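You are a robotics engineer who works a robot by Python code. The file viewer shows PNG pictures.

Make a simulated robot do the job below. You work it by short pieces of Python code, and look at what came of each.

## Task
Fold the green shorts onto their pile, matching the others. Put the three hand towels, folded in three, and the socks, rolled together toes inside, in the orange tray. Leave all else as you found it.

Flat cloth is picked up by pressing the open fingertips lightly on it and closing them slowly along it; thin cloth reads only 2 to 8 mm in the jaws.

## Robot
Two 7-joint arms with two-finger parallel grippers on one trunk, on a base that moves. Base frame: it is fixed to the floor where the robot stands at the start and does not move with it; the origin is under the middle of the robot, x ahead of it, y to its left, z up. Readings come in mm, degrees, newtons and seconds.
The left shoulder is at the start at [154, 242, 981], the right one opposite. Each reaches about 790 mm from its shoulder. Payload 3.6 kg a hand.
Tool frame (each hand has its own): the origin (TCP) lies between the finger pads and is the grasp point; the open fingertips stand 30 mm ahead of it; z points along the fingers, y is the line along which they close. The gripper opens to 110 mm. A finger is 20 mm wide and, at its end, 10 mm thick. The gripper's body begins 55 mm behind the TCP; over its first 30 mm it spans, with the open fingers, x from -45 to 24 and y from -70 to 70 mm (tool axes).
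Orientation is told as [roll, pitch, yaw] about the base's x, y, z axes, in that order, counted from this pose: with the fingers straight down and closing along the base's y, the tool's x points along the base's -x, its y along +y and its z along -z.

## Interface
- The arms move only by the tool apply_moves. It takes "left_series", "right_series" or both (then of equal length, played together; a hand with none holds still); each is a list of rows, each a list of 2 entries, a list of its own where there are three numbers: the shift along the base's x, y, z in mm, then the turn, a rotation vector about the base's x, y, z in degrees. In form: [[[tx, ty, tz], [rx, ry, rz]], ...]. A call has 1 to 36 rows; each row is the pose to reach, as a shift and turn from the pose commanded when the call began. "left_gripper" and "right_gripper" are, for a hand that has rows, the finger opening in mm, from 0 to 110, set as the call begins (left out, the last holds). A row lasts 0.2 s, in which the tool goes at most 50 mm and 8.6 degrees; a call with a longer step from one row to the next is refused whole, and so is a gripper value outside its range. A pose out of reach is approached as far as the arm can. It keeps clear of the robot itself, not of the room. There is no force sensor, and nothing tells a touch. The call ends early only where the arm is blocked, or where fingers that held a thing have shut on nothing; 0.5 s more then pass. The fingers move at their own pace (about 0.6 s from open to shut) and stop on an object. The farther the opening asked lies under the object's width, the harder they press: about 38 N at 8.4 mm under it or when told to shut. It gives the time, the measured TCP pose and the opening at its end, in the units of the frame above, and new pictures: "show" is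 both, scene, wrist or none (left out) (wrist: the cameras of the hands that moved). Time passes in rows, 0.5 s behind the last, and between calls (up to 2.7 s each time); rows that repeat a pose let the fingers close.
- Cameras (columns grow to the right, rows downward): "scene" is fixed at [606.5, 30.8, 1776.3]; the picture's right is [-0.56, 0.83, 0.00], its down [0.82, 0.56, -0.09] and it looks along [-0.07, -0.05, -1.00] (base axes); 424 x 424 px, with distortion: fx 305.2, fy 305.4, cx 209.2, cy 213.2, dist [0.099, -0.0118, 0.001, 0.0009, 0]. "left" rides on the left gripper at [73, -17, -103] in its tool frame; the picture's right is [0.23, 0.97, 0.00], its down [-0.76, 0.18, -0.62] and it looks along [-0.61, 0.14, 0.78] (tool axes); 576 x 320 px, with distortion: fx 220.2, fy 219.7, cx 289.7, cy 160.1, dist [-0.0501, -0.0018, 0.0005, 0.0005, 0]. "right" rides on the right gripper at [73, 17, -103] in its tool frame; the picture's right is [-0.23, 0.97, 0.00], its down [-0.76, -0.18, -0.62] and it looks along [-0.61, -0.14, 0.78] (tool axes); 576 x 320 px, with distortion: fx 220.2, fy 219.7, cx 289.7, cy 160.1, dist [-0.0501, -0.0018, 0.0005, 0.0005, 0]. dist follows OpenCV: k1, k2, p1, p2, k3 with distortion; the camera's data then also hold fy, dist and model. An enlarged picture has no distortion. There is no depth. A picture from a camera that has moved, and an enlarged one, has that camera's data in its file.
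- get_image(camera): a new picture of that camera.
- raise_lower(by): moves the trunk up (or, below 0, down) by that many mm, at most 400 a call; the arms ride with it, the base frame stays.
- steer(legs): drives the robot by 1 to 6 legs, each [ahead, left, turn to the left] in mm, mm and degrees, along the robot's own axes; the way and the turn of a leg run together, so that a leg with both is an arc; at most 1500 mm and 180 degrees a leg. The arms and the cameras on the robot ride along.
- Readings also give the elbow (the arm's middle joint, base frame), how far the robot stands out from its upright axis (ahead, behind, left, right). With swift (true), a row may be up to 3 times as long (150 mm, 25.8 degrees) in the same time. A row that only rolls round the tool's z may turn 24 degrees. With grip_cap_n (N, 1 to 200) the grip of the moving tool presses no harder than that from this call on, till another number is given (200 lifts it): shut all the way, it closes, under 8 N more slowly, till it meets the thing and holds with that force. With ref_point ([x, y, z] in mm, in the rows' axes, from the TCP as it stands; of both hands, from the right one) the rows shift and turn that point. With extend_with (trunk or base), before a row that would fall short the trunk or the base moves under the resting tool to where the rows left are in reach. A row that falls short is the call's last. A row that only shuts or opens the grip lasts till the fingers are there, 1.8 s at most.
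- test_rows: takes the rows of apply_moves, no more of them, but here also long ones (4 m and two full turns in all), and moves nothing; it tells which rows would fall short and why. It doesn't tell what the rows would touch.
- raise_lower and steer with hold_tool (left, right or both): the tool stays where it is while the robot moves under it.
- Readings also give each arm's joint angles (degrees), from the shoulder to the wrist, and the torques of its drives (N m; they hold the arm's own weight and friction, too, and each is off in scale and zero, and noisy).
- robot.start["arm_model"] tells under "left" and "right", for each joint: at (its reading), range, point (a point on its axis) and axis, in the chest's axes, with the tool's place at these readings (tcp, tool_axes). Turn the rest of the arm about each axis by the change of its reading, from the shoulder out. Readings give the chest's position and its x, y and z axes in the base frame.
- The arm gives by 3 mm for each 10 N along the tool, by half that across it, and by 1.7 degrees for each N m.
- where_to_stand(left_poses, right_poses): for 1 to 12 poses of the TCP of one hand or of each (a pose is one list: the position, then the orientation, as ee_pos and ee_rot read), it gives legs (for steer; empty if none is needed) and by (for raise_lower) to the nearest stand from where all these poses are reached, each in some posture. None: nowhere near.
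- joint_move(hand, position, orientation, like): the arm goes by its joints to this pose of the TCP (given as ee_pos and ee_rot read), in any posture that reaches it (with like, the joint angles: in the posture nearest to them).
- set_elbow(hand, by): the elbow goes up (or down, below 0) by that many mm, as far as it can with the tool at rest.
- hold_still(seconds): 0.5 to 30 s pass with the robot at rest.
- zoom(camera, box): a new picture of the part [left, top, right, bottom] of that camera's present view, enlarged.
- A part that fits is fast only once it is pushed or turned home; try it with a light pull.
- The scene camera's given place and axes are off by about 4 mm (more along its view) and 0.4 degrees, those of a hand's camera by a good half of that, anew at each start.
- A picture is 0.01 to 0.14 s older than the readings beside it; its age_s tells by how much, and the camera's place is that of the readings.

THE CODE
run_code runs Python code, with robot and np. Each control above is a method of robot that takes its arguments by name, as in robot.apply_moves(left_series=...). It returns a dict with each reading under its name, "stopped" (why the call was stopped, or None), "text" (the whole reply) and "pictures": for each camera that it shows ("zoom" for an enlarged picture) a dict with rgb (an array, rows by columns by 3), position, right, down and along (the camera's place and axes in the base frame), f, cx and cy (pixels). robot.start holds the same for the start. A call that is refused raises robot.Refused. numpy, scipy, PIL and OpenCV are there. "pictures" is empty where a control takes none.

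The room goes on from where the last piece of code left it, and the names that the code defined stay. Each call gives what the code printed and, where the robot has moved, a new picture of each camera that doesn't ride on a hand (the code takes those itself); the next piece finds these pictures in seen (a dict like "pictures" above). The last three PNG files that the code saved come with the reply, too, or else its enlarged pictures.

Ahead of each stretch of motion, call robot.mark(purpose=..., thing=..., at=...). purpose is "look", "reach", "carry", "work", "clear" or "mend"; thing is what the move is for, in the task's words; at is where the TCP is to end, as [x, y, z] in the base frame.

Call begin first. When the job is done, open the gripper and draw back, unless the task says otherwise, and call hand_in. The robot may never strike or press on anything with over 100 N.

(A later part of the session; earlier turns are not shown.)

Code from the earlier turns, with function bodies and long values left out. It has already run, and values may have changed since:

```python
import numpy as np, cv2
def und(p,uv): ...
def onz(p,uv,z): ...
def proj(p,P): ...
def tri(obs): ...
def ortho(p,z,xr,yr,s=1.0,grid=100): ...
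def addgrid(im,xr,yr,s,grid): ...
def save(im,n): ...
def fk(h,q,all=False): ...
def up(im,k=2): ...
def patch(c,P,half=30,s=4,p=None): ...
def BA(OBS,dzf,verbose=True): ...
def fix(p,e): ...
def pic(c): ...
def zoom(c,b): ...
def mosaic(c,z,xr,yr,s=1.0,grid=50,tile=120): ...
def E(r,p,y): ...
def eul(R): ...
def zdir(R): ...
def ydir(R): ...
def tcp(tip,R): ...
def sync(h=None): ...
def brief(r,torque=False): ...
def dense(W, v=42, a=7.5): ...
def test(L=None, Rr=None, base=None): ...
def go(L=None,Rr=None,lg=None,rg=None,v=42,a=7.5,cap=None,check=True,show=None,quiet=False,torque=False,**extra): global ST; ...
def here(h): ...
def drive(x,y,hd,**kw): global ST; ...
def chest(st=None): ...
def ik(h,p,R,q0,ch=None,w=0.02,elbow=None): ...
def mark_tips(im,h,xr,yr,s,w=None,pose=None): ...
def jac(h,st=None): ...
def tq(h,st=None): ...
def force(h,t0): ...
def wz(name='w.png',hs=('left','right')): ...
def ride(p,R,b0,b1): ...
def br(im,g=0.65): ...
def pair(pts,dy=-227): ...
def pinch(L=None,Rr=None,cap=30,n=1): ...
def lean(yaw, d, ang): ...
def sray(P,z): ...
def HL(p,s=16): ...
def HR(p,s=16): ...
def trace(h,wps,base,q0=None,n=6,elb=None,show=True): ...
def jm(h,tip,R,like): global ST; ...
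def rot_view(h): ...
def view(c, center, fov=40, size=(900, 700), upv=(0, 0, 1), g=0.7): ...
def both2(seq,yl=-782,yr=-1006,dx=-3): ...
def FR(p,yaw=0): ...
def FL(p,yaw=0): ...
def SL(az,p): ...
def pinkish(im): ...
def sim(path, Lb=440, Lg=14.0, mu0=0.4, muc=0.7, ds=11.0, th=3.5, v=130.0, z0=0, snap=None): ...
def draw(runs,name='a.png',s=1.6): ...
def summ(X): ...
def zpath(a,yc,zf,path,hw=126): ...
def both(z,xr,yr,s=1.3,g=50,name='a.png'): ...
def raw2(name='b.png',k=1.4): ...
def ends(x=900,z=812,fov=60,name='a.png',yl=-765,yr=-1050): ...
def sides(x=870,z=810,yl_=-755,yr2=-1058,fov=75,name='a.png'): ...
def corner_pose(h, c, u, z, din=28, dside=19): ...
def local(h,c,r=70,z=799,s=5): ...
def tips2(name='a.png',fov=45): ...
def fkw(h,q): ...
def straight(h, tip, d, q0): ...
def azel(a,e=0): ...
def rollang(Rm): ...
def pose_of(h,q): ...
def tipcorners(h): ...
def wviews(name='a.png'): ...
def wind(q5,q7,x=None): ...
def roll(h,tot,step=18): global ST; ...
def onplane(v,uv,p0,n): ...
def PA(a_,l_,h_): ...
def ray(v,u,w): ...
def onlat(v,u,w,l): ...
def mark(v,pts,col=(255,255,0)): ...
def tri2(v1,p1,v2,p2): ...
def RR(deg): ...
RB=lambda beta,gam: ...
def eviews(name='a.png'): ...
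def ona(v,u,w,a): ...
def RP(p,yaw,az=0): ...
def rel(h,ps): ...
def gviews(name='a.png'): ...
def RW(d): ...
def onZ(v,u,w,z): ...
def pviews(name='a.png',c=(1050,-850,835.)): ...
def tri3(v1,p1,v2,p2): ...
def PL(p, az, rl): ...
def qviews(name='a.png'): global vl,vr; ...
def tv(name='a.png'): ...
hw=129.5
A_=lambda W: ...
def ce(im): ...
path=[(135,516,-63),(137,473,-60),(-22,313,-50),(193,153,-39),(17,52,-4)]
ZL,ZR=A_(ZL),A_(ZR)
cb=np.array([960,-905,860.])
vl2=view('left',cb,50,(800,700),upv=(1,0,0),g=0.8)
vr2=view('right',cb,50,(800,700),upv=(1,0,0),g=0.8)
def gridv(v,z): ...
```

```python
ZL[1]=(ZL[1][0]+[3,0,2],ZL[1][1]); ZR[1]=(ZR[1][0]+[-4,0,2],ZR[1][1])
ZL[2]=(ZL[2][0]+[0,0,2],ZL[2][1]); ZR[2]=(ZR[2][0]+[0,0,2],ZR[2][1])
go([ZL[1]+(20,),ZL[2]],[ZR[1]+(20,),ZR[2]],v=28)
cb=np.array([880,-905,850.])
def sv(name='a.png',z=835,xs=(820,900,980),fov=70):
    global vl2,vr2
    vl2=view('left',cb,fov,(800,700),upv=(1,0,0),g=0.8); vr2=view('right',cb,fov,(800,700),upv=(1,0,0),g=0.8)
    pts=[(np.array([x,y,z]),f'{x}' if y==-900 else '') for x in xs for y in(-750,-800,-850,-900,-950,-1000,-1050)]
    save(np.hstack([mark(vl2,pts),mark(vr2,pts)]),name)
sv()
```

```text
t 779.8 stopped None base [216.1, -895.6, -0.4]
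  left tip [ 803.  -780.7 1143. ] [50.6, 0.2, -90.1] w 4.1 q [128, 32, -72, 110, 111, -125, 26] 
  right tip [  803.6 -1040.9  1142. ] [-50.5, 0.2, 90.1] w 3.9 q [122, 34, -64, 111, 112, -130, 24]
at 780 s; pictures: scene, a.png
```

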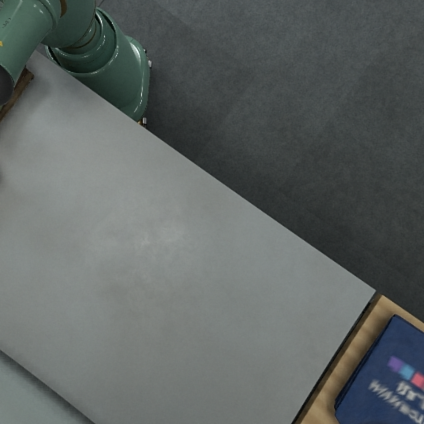

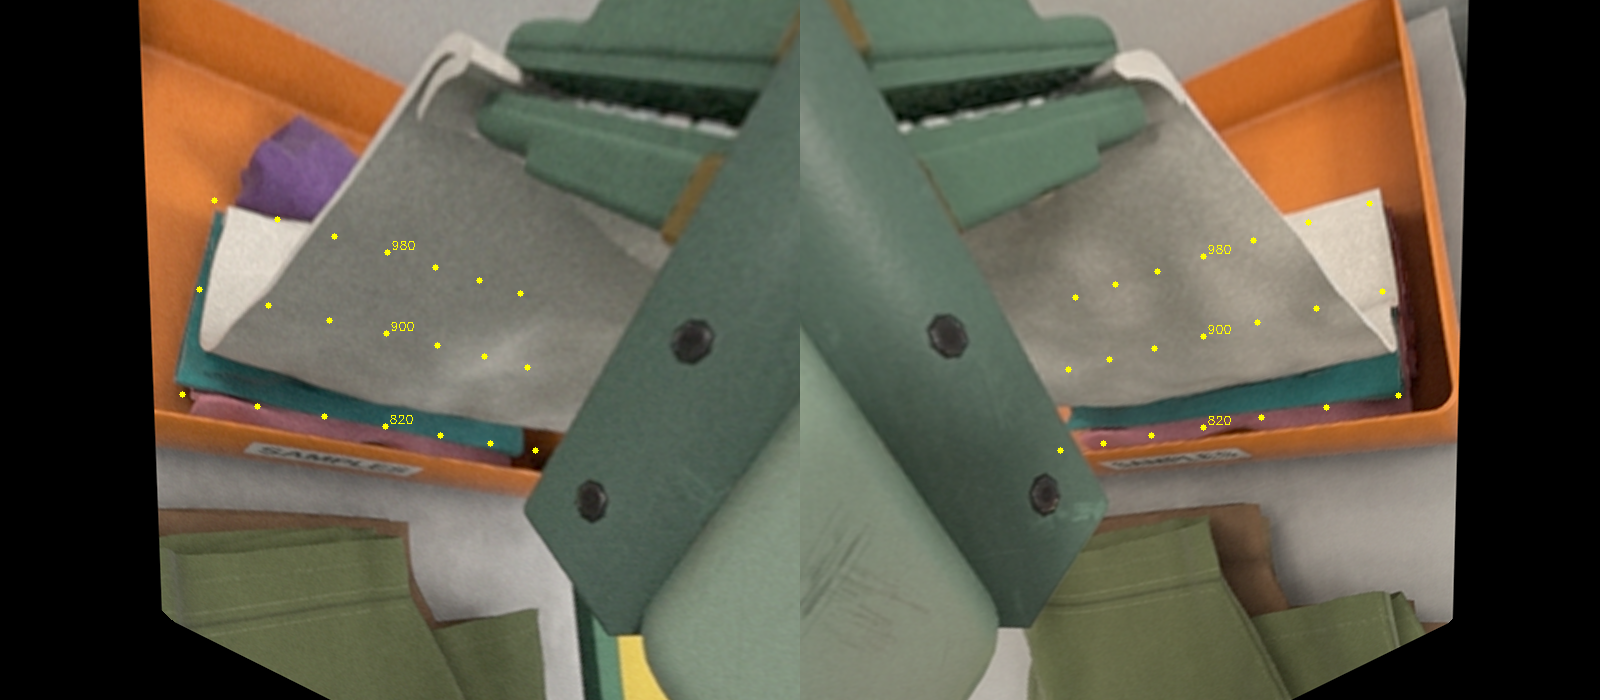

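```python
go([ZL[3]],[ZR[3]],v=28)
cb=np.array([920,-905,850.]); sv(z=845,fov=90)
```

```text
t 784.3 stopped None base [216.1, -895.6, -0.4]
  left tip [1018.7 -780.9  980.5] [39.1, -0.1, -90.0] w 4.1 q [107, 10, -68, 51, 79, -92, -24] 
  right tip [ 1018.8 -1040.    980.7] [-39.1, 0.1, 90.1] w 3.9 q [103, 12, -59, 53, 74, -94, -28]
at 785 s; pictures: scene, a.png
```

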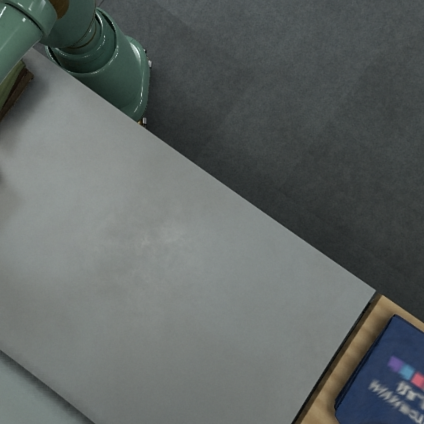

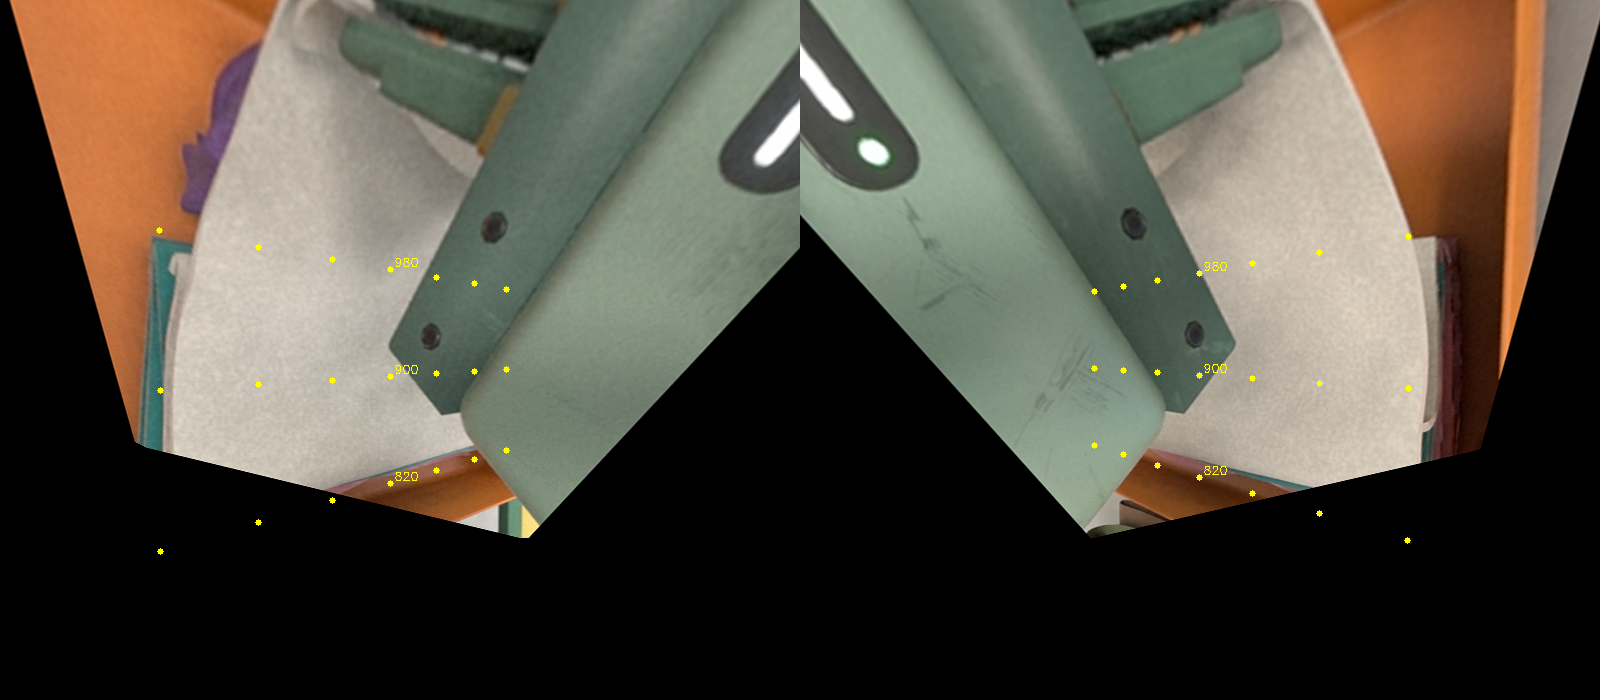

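```python
FLp=(np.array([847,-780.5,884.]),FL(-4)); FRp=(np.array([847,-1039.5,884.]),FR(-4))
robot.mark(purpose='work',thing='grey hand towel',at=list(map(float,tcp(*FLp))))
go([FLp],[FRp],v=26)
def ev(name='a.png',fov=75):
    global vl2,vr2
    vl2=view('left',np.array([890,-775,850.]),fov,(800,700),g=0.9); vr2=view('right',np.array([890,-1045,850.]),fov,(800,700),g=0.9)
    save(np.hstack([vl2['rgb'],vr2['rgb']]),name)
ev()
```

```text
t 787.3 stopped None base [216.1, -895.6, -0.4]
  left tip [ 846.6 -780.5  883.5] [3.9, 0.1, -90.0] w 3.9 q [101, 20, -73, 74, 123, -126, 7] 
  right tip [  846.7 -1040.2   883.8] [-4.1, -0.1, 89.9] w 3.8 q [97, 22, -66, 76, 122, -132, 7]
at 787 s; pictures: scene, a.png
```

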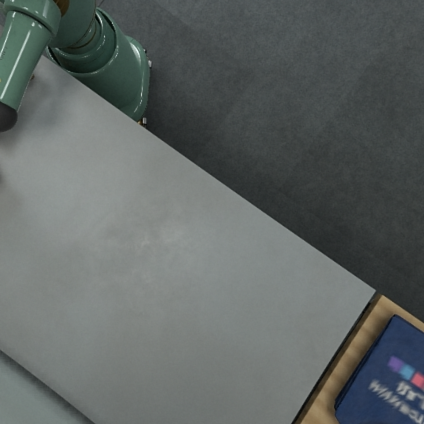

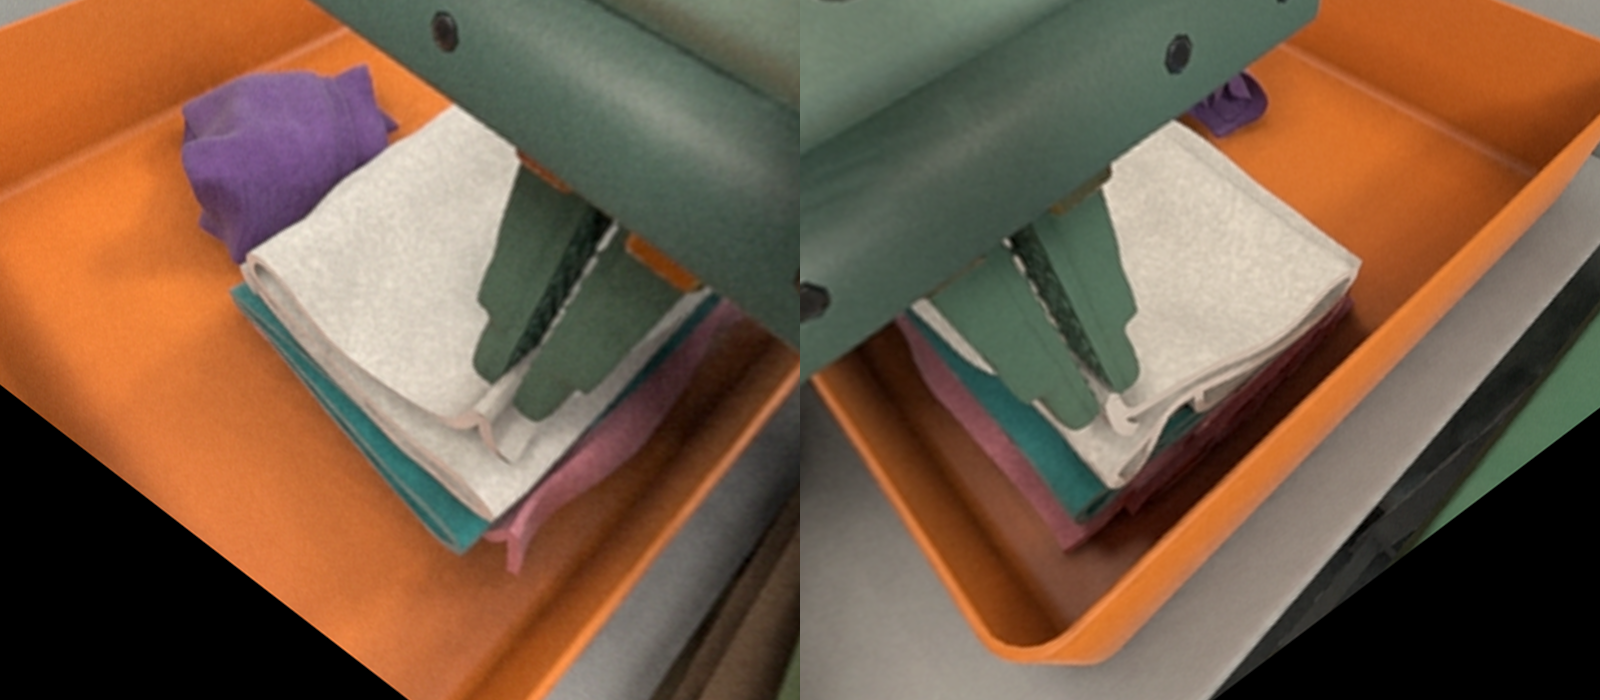

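```python
a=view('left',np.array([848,-775,868.]),40,(800,700),g=0.9); b=view('right',np.array([848,-1045,868.]),40,(800,700),g=0.9)
save(np.hstack([a['rgb'],b['rgb']]),'a.png')
print('L',[onZ(vl2,u,w,z).tolist() for u,w,z in((490,517,845),(490,517,855),(250,262,845),(243,268,832),(462,552,820),(232,290,818))])
print('R',[onZ(vr2,u,w,z).tolist() for u,w,z in((315,485,845),(315,485,855),(548,268,845),(560,262,832),(280,520,820))])
```

```text
L [[828.0, -755.0, 845.0], [827.0, -752.0, 855.0], [966.0, -761.0, 845.0], [977.0, -761.0, 832.0], [828.0, -746.0, 820.0], [982.0, -753.0, 818.0]]
R [[835.0, -1059.0, 845.0], [835.0, -1063.0, 855.0], [964.0, -1059.0, 845.0], [982.0, -1057.0, 832.0], [820.0, -1052.0, 820.0]]
at 787 s; pictures: a.png
```

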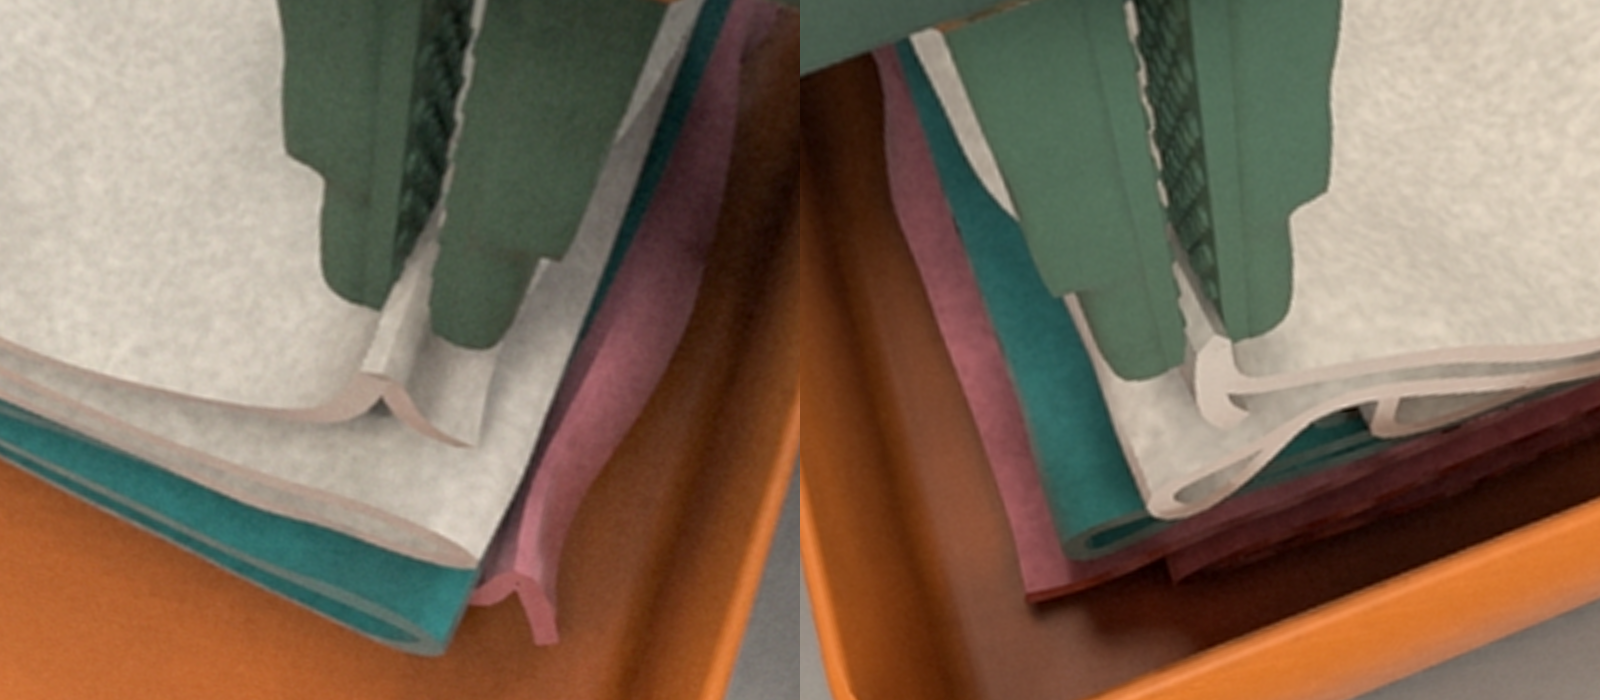

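```python
go([(np.array([845,-780.5,874.]),FL(-2))],[(np.array([845,-1039.5,877.]),FR(-2))],v=10,quiet=True)
robot.mark(purpose='clear',thing='grey hand towel',at=[800.,-760.,1060.])
go([(np.array([845,-780.5,874.]),FL(-2)),(np.array([845,-780.5,874.]),FL(-2)),(np.array([843,-780,905.]),FL(-2),18),(np.array([840,-770,1030.]),FL(-15),40)],
   [(np.array([845,-1039.5,877.]),FR(-2)),(np.array([845,-1039.5,877.]),FR(-2)),(np.array([843,-1040,908.]),FR(-2),18),(np.array([840,-1045,1030.]),FR(-15),40)],lg=44,rg=44)
cb=np.array([910,-905,845.])
vl2=view('left',cb,75,(800,700),upv=(1,0,0),g=0.9); vr2=view('right',cb,75,(800,700),upv=(1,0,0),g=0.9)
save(np.hstack([vl2['rgb'],vr2['rgb']]),'a.png')
a=view('left',np.array([900,-775,835.]),45,(800,600),g=0.9); b=view('right',np.array([900,-1045,835.]),45,(800,600),g=0.9)
save(np.hstack([a['rgb'],b['rgb']]),'b.png')
```

```text
t 790.7 stopped None base [216.1, -895.6, -0.4]
  left tip [ 839.9 -770.5 1030.3] [15.0, -0.1, -89.9] w 44.0 q [118, 24, -74, 80, 133, -132, 14] 
  right tip [  839.7 -1045.   1030. ] [-14.7, -0.1, 89.9] w 43.8 q [115, 25, -68, 80, 134, -138, 15]
at 791 s; pictures: scene, a.png, b.png
```

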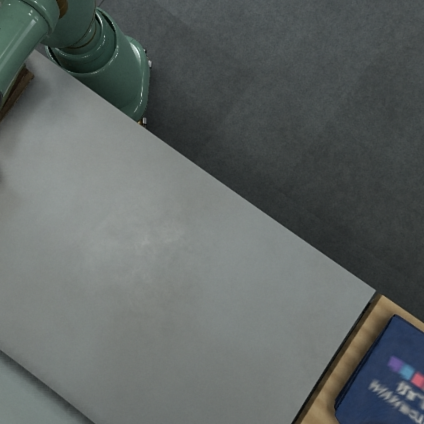

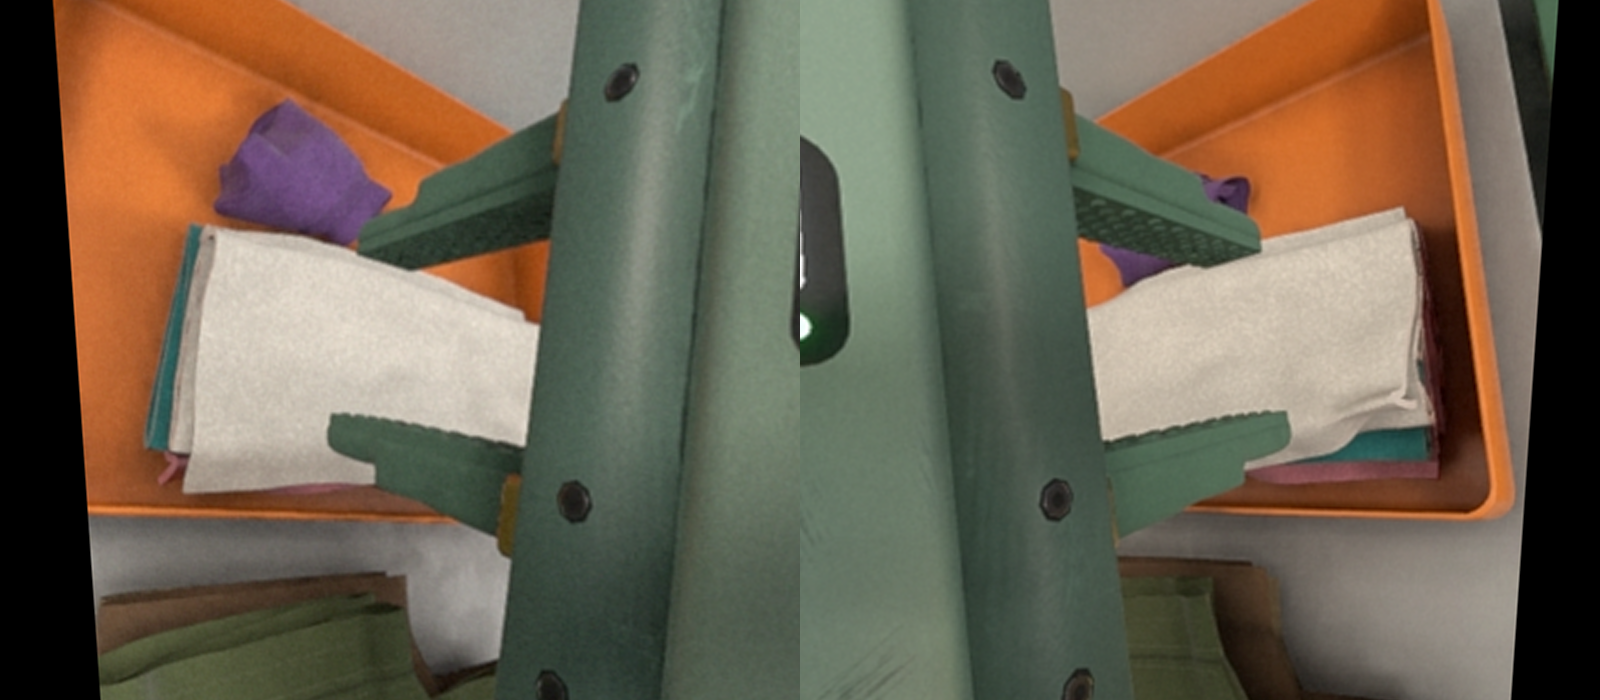

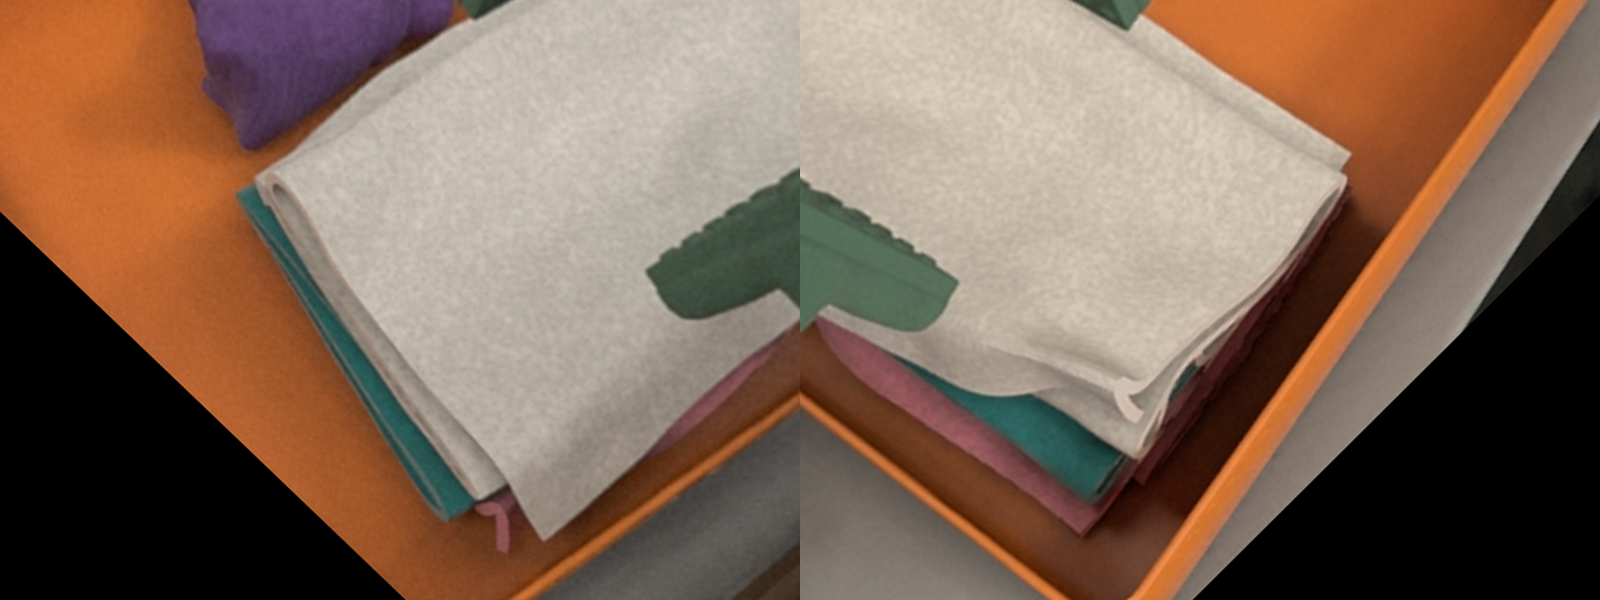

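```python
m1=mosaic('left',845,(770,1160),(-1110,-630),1.6,50); m2=mosaic('right',845,(770,1160),(-1110,-630),1.6,50)
save(np.hstack([m1,m2]),'a.png')
WL=[(np.array([680,-690,1120.]),FL(-15))]; WR=[(np.array([680,-1090,1120.]),FR(-15))]
robot.mark(purpose='clear',thing='grey hand towel',at=list(map(float,tcp(*WL[0]))))
go(WL,WR,lg=100,rg=100)
m1=mosaic('left',860,(430,1160),(-1130,-630),1.3,50); m2=mosaic('right',860,(430,1160),(-1130,-630),1.3,50)
save(br(np.hstack([m1,m2]),0.8),'b.png')
```

```text
t 792.2 stopped None base [216.1, -895.6, -0.5]
  left tip [ 679.6 -690.7 1119.6] [15.2, -0.3, -89.9] w 100.0 q [146, 46, -85, 109, 164, -134, 26] 
  right tip [  679.9 -1090.3  1119.4] [-15.4, -0.1, 89.9] w 99.5 q [143, 44, -82, 108, 163, -135, 28]
at 792 s; pictures: scene, a.png, b.png
```

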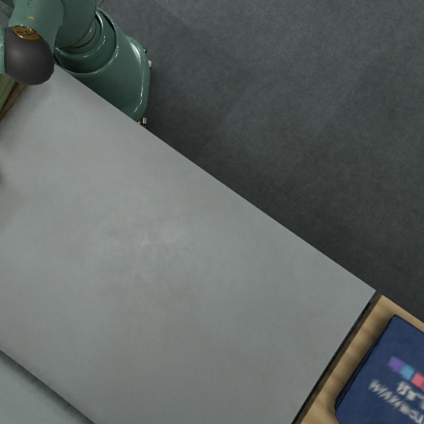

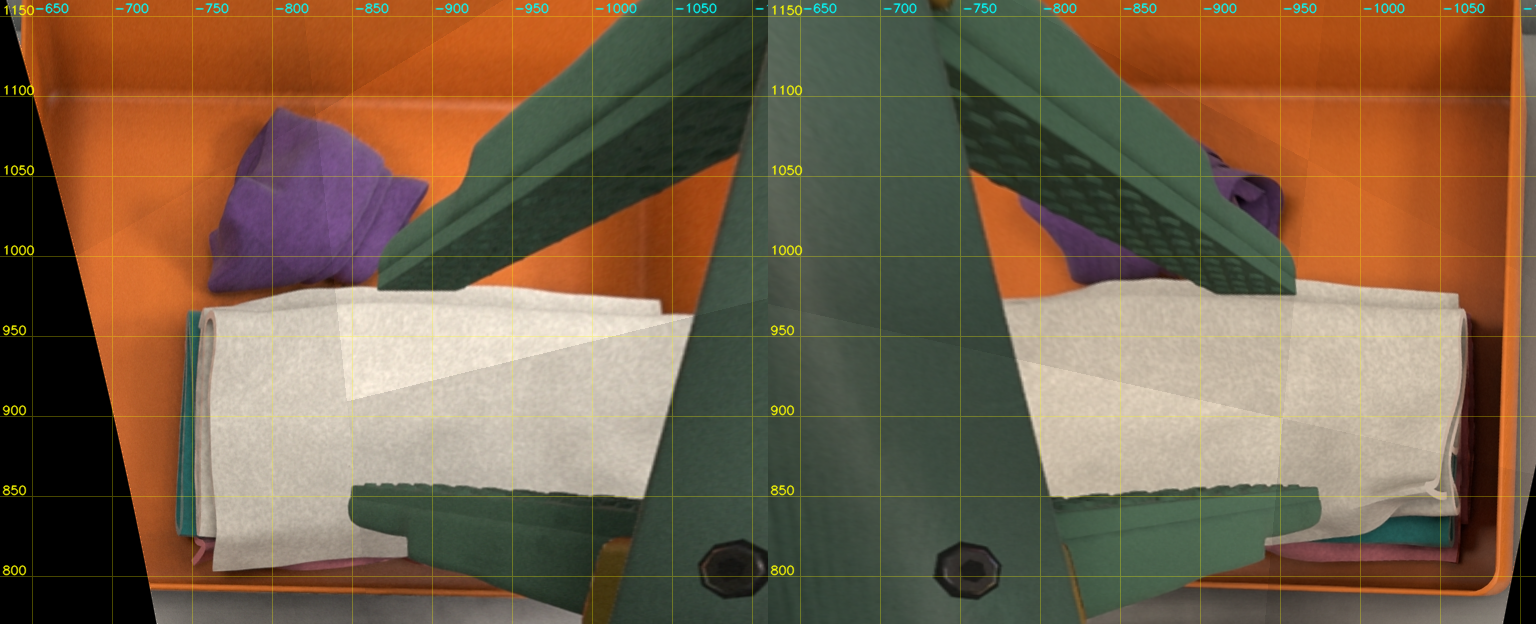

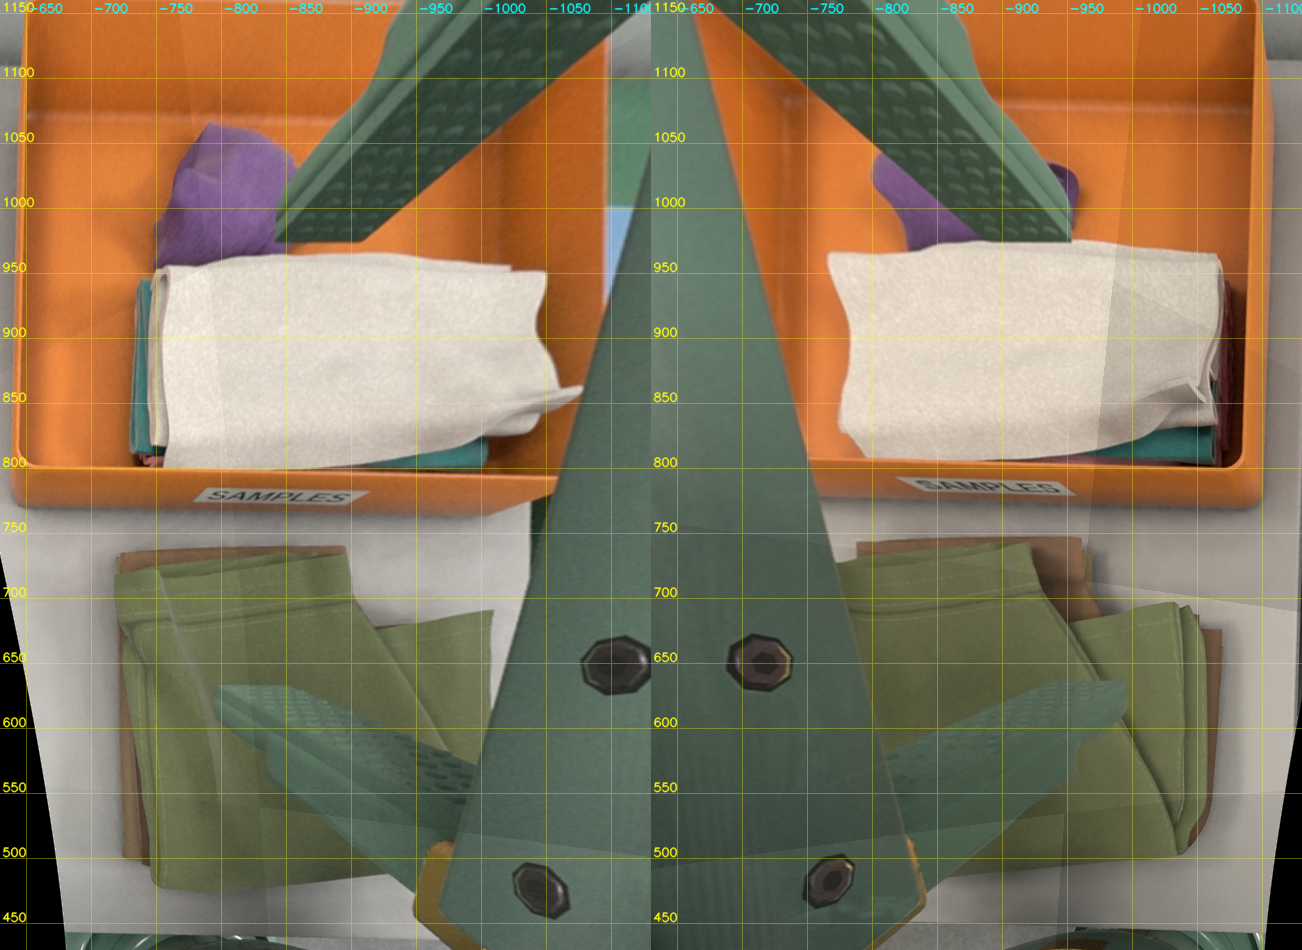

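```python
s0=robot.start['pictures']['scene']['rgb']; s1=pic('scene')['rgb']
save(np.hstack([cv2.resize(br(s0,0.8),None,fx=1.8,fy=1.8),cv2.resize(br(s1,0.8),None,fx=1.8,fy=1.8)]),'a.png')
a=view('left',np.array([800,-880,840.]),90,(800,800),upv=(1,0,0),g=0.8); b=view('right',np.array([800,-880,840.]),90,(800,800),upv=(1,0,0),g=0.8)
save(np.hstack([a['rgb'],b['rgb']]),'b.png')
```

```text
at 792 s; pictures: a.png, b.png
```

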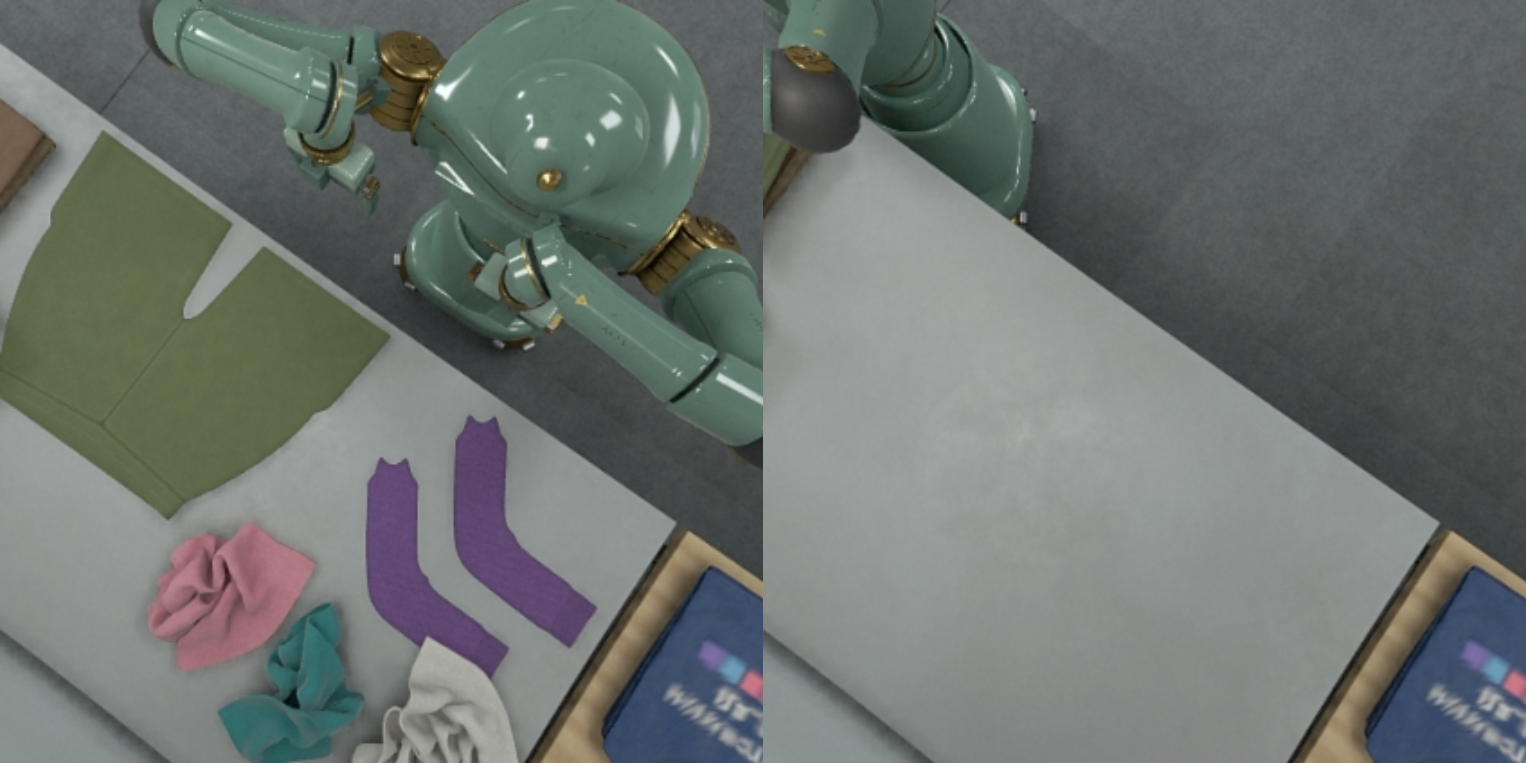

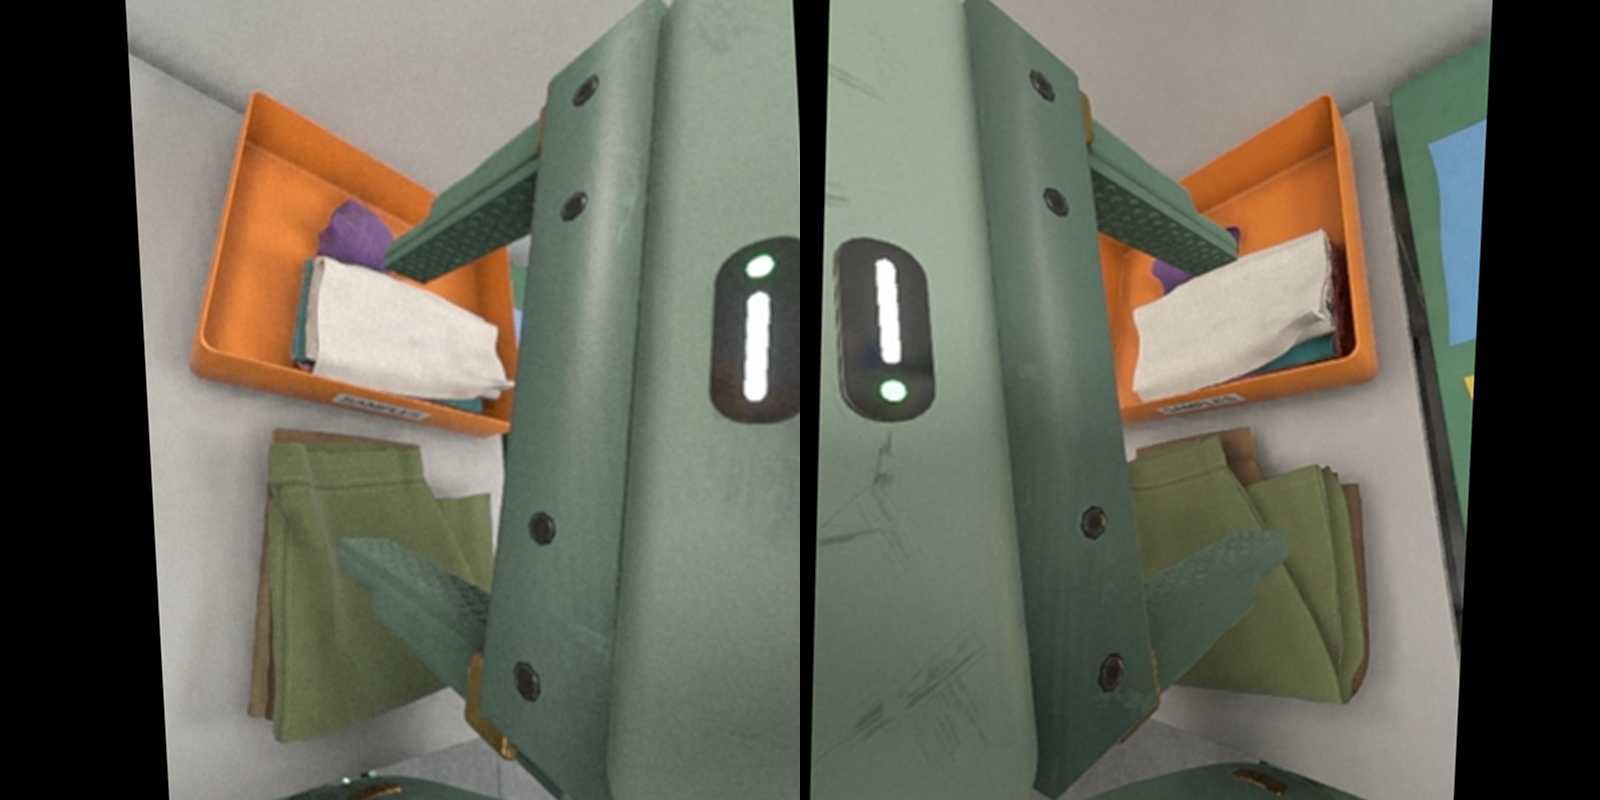

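Request:
hand_in()

```text
Handed in.
```

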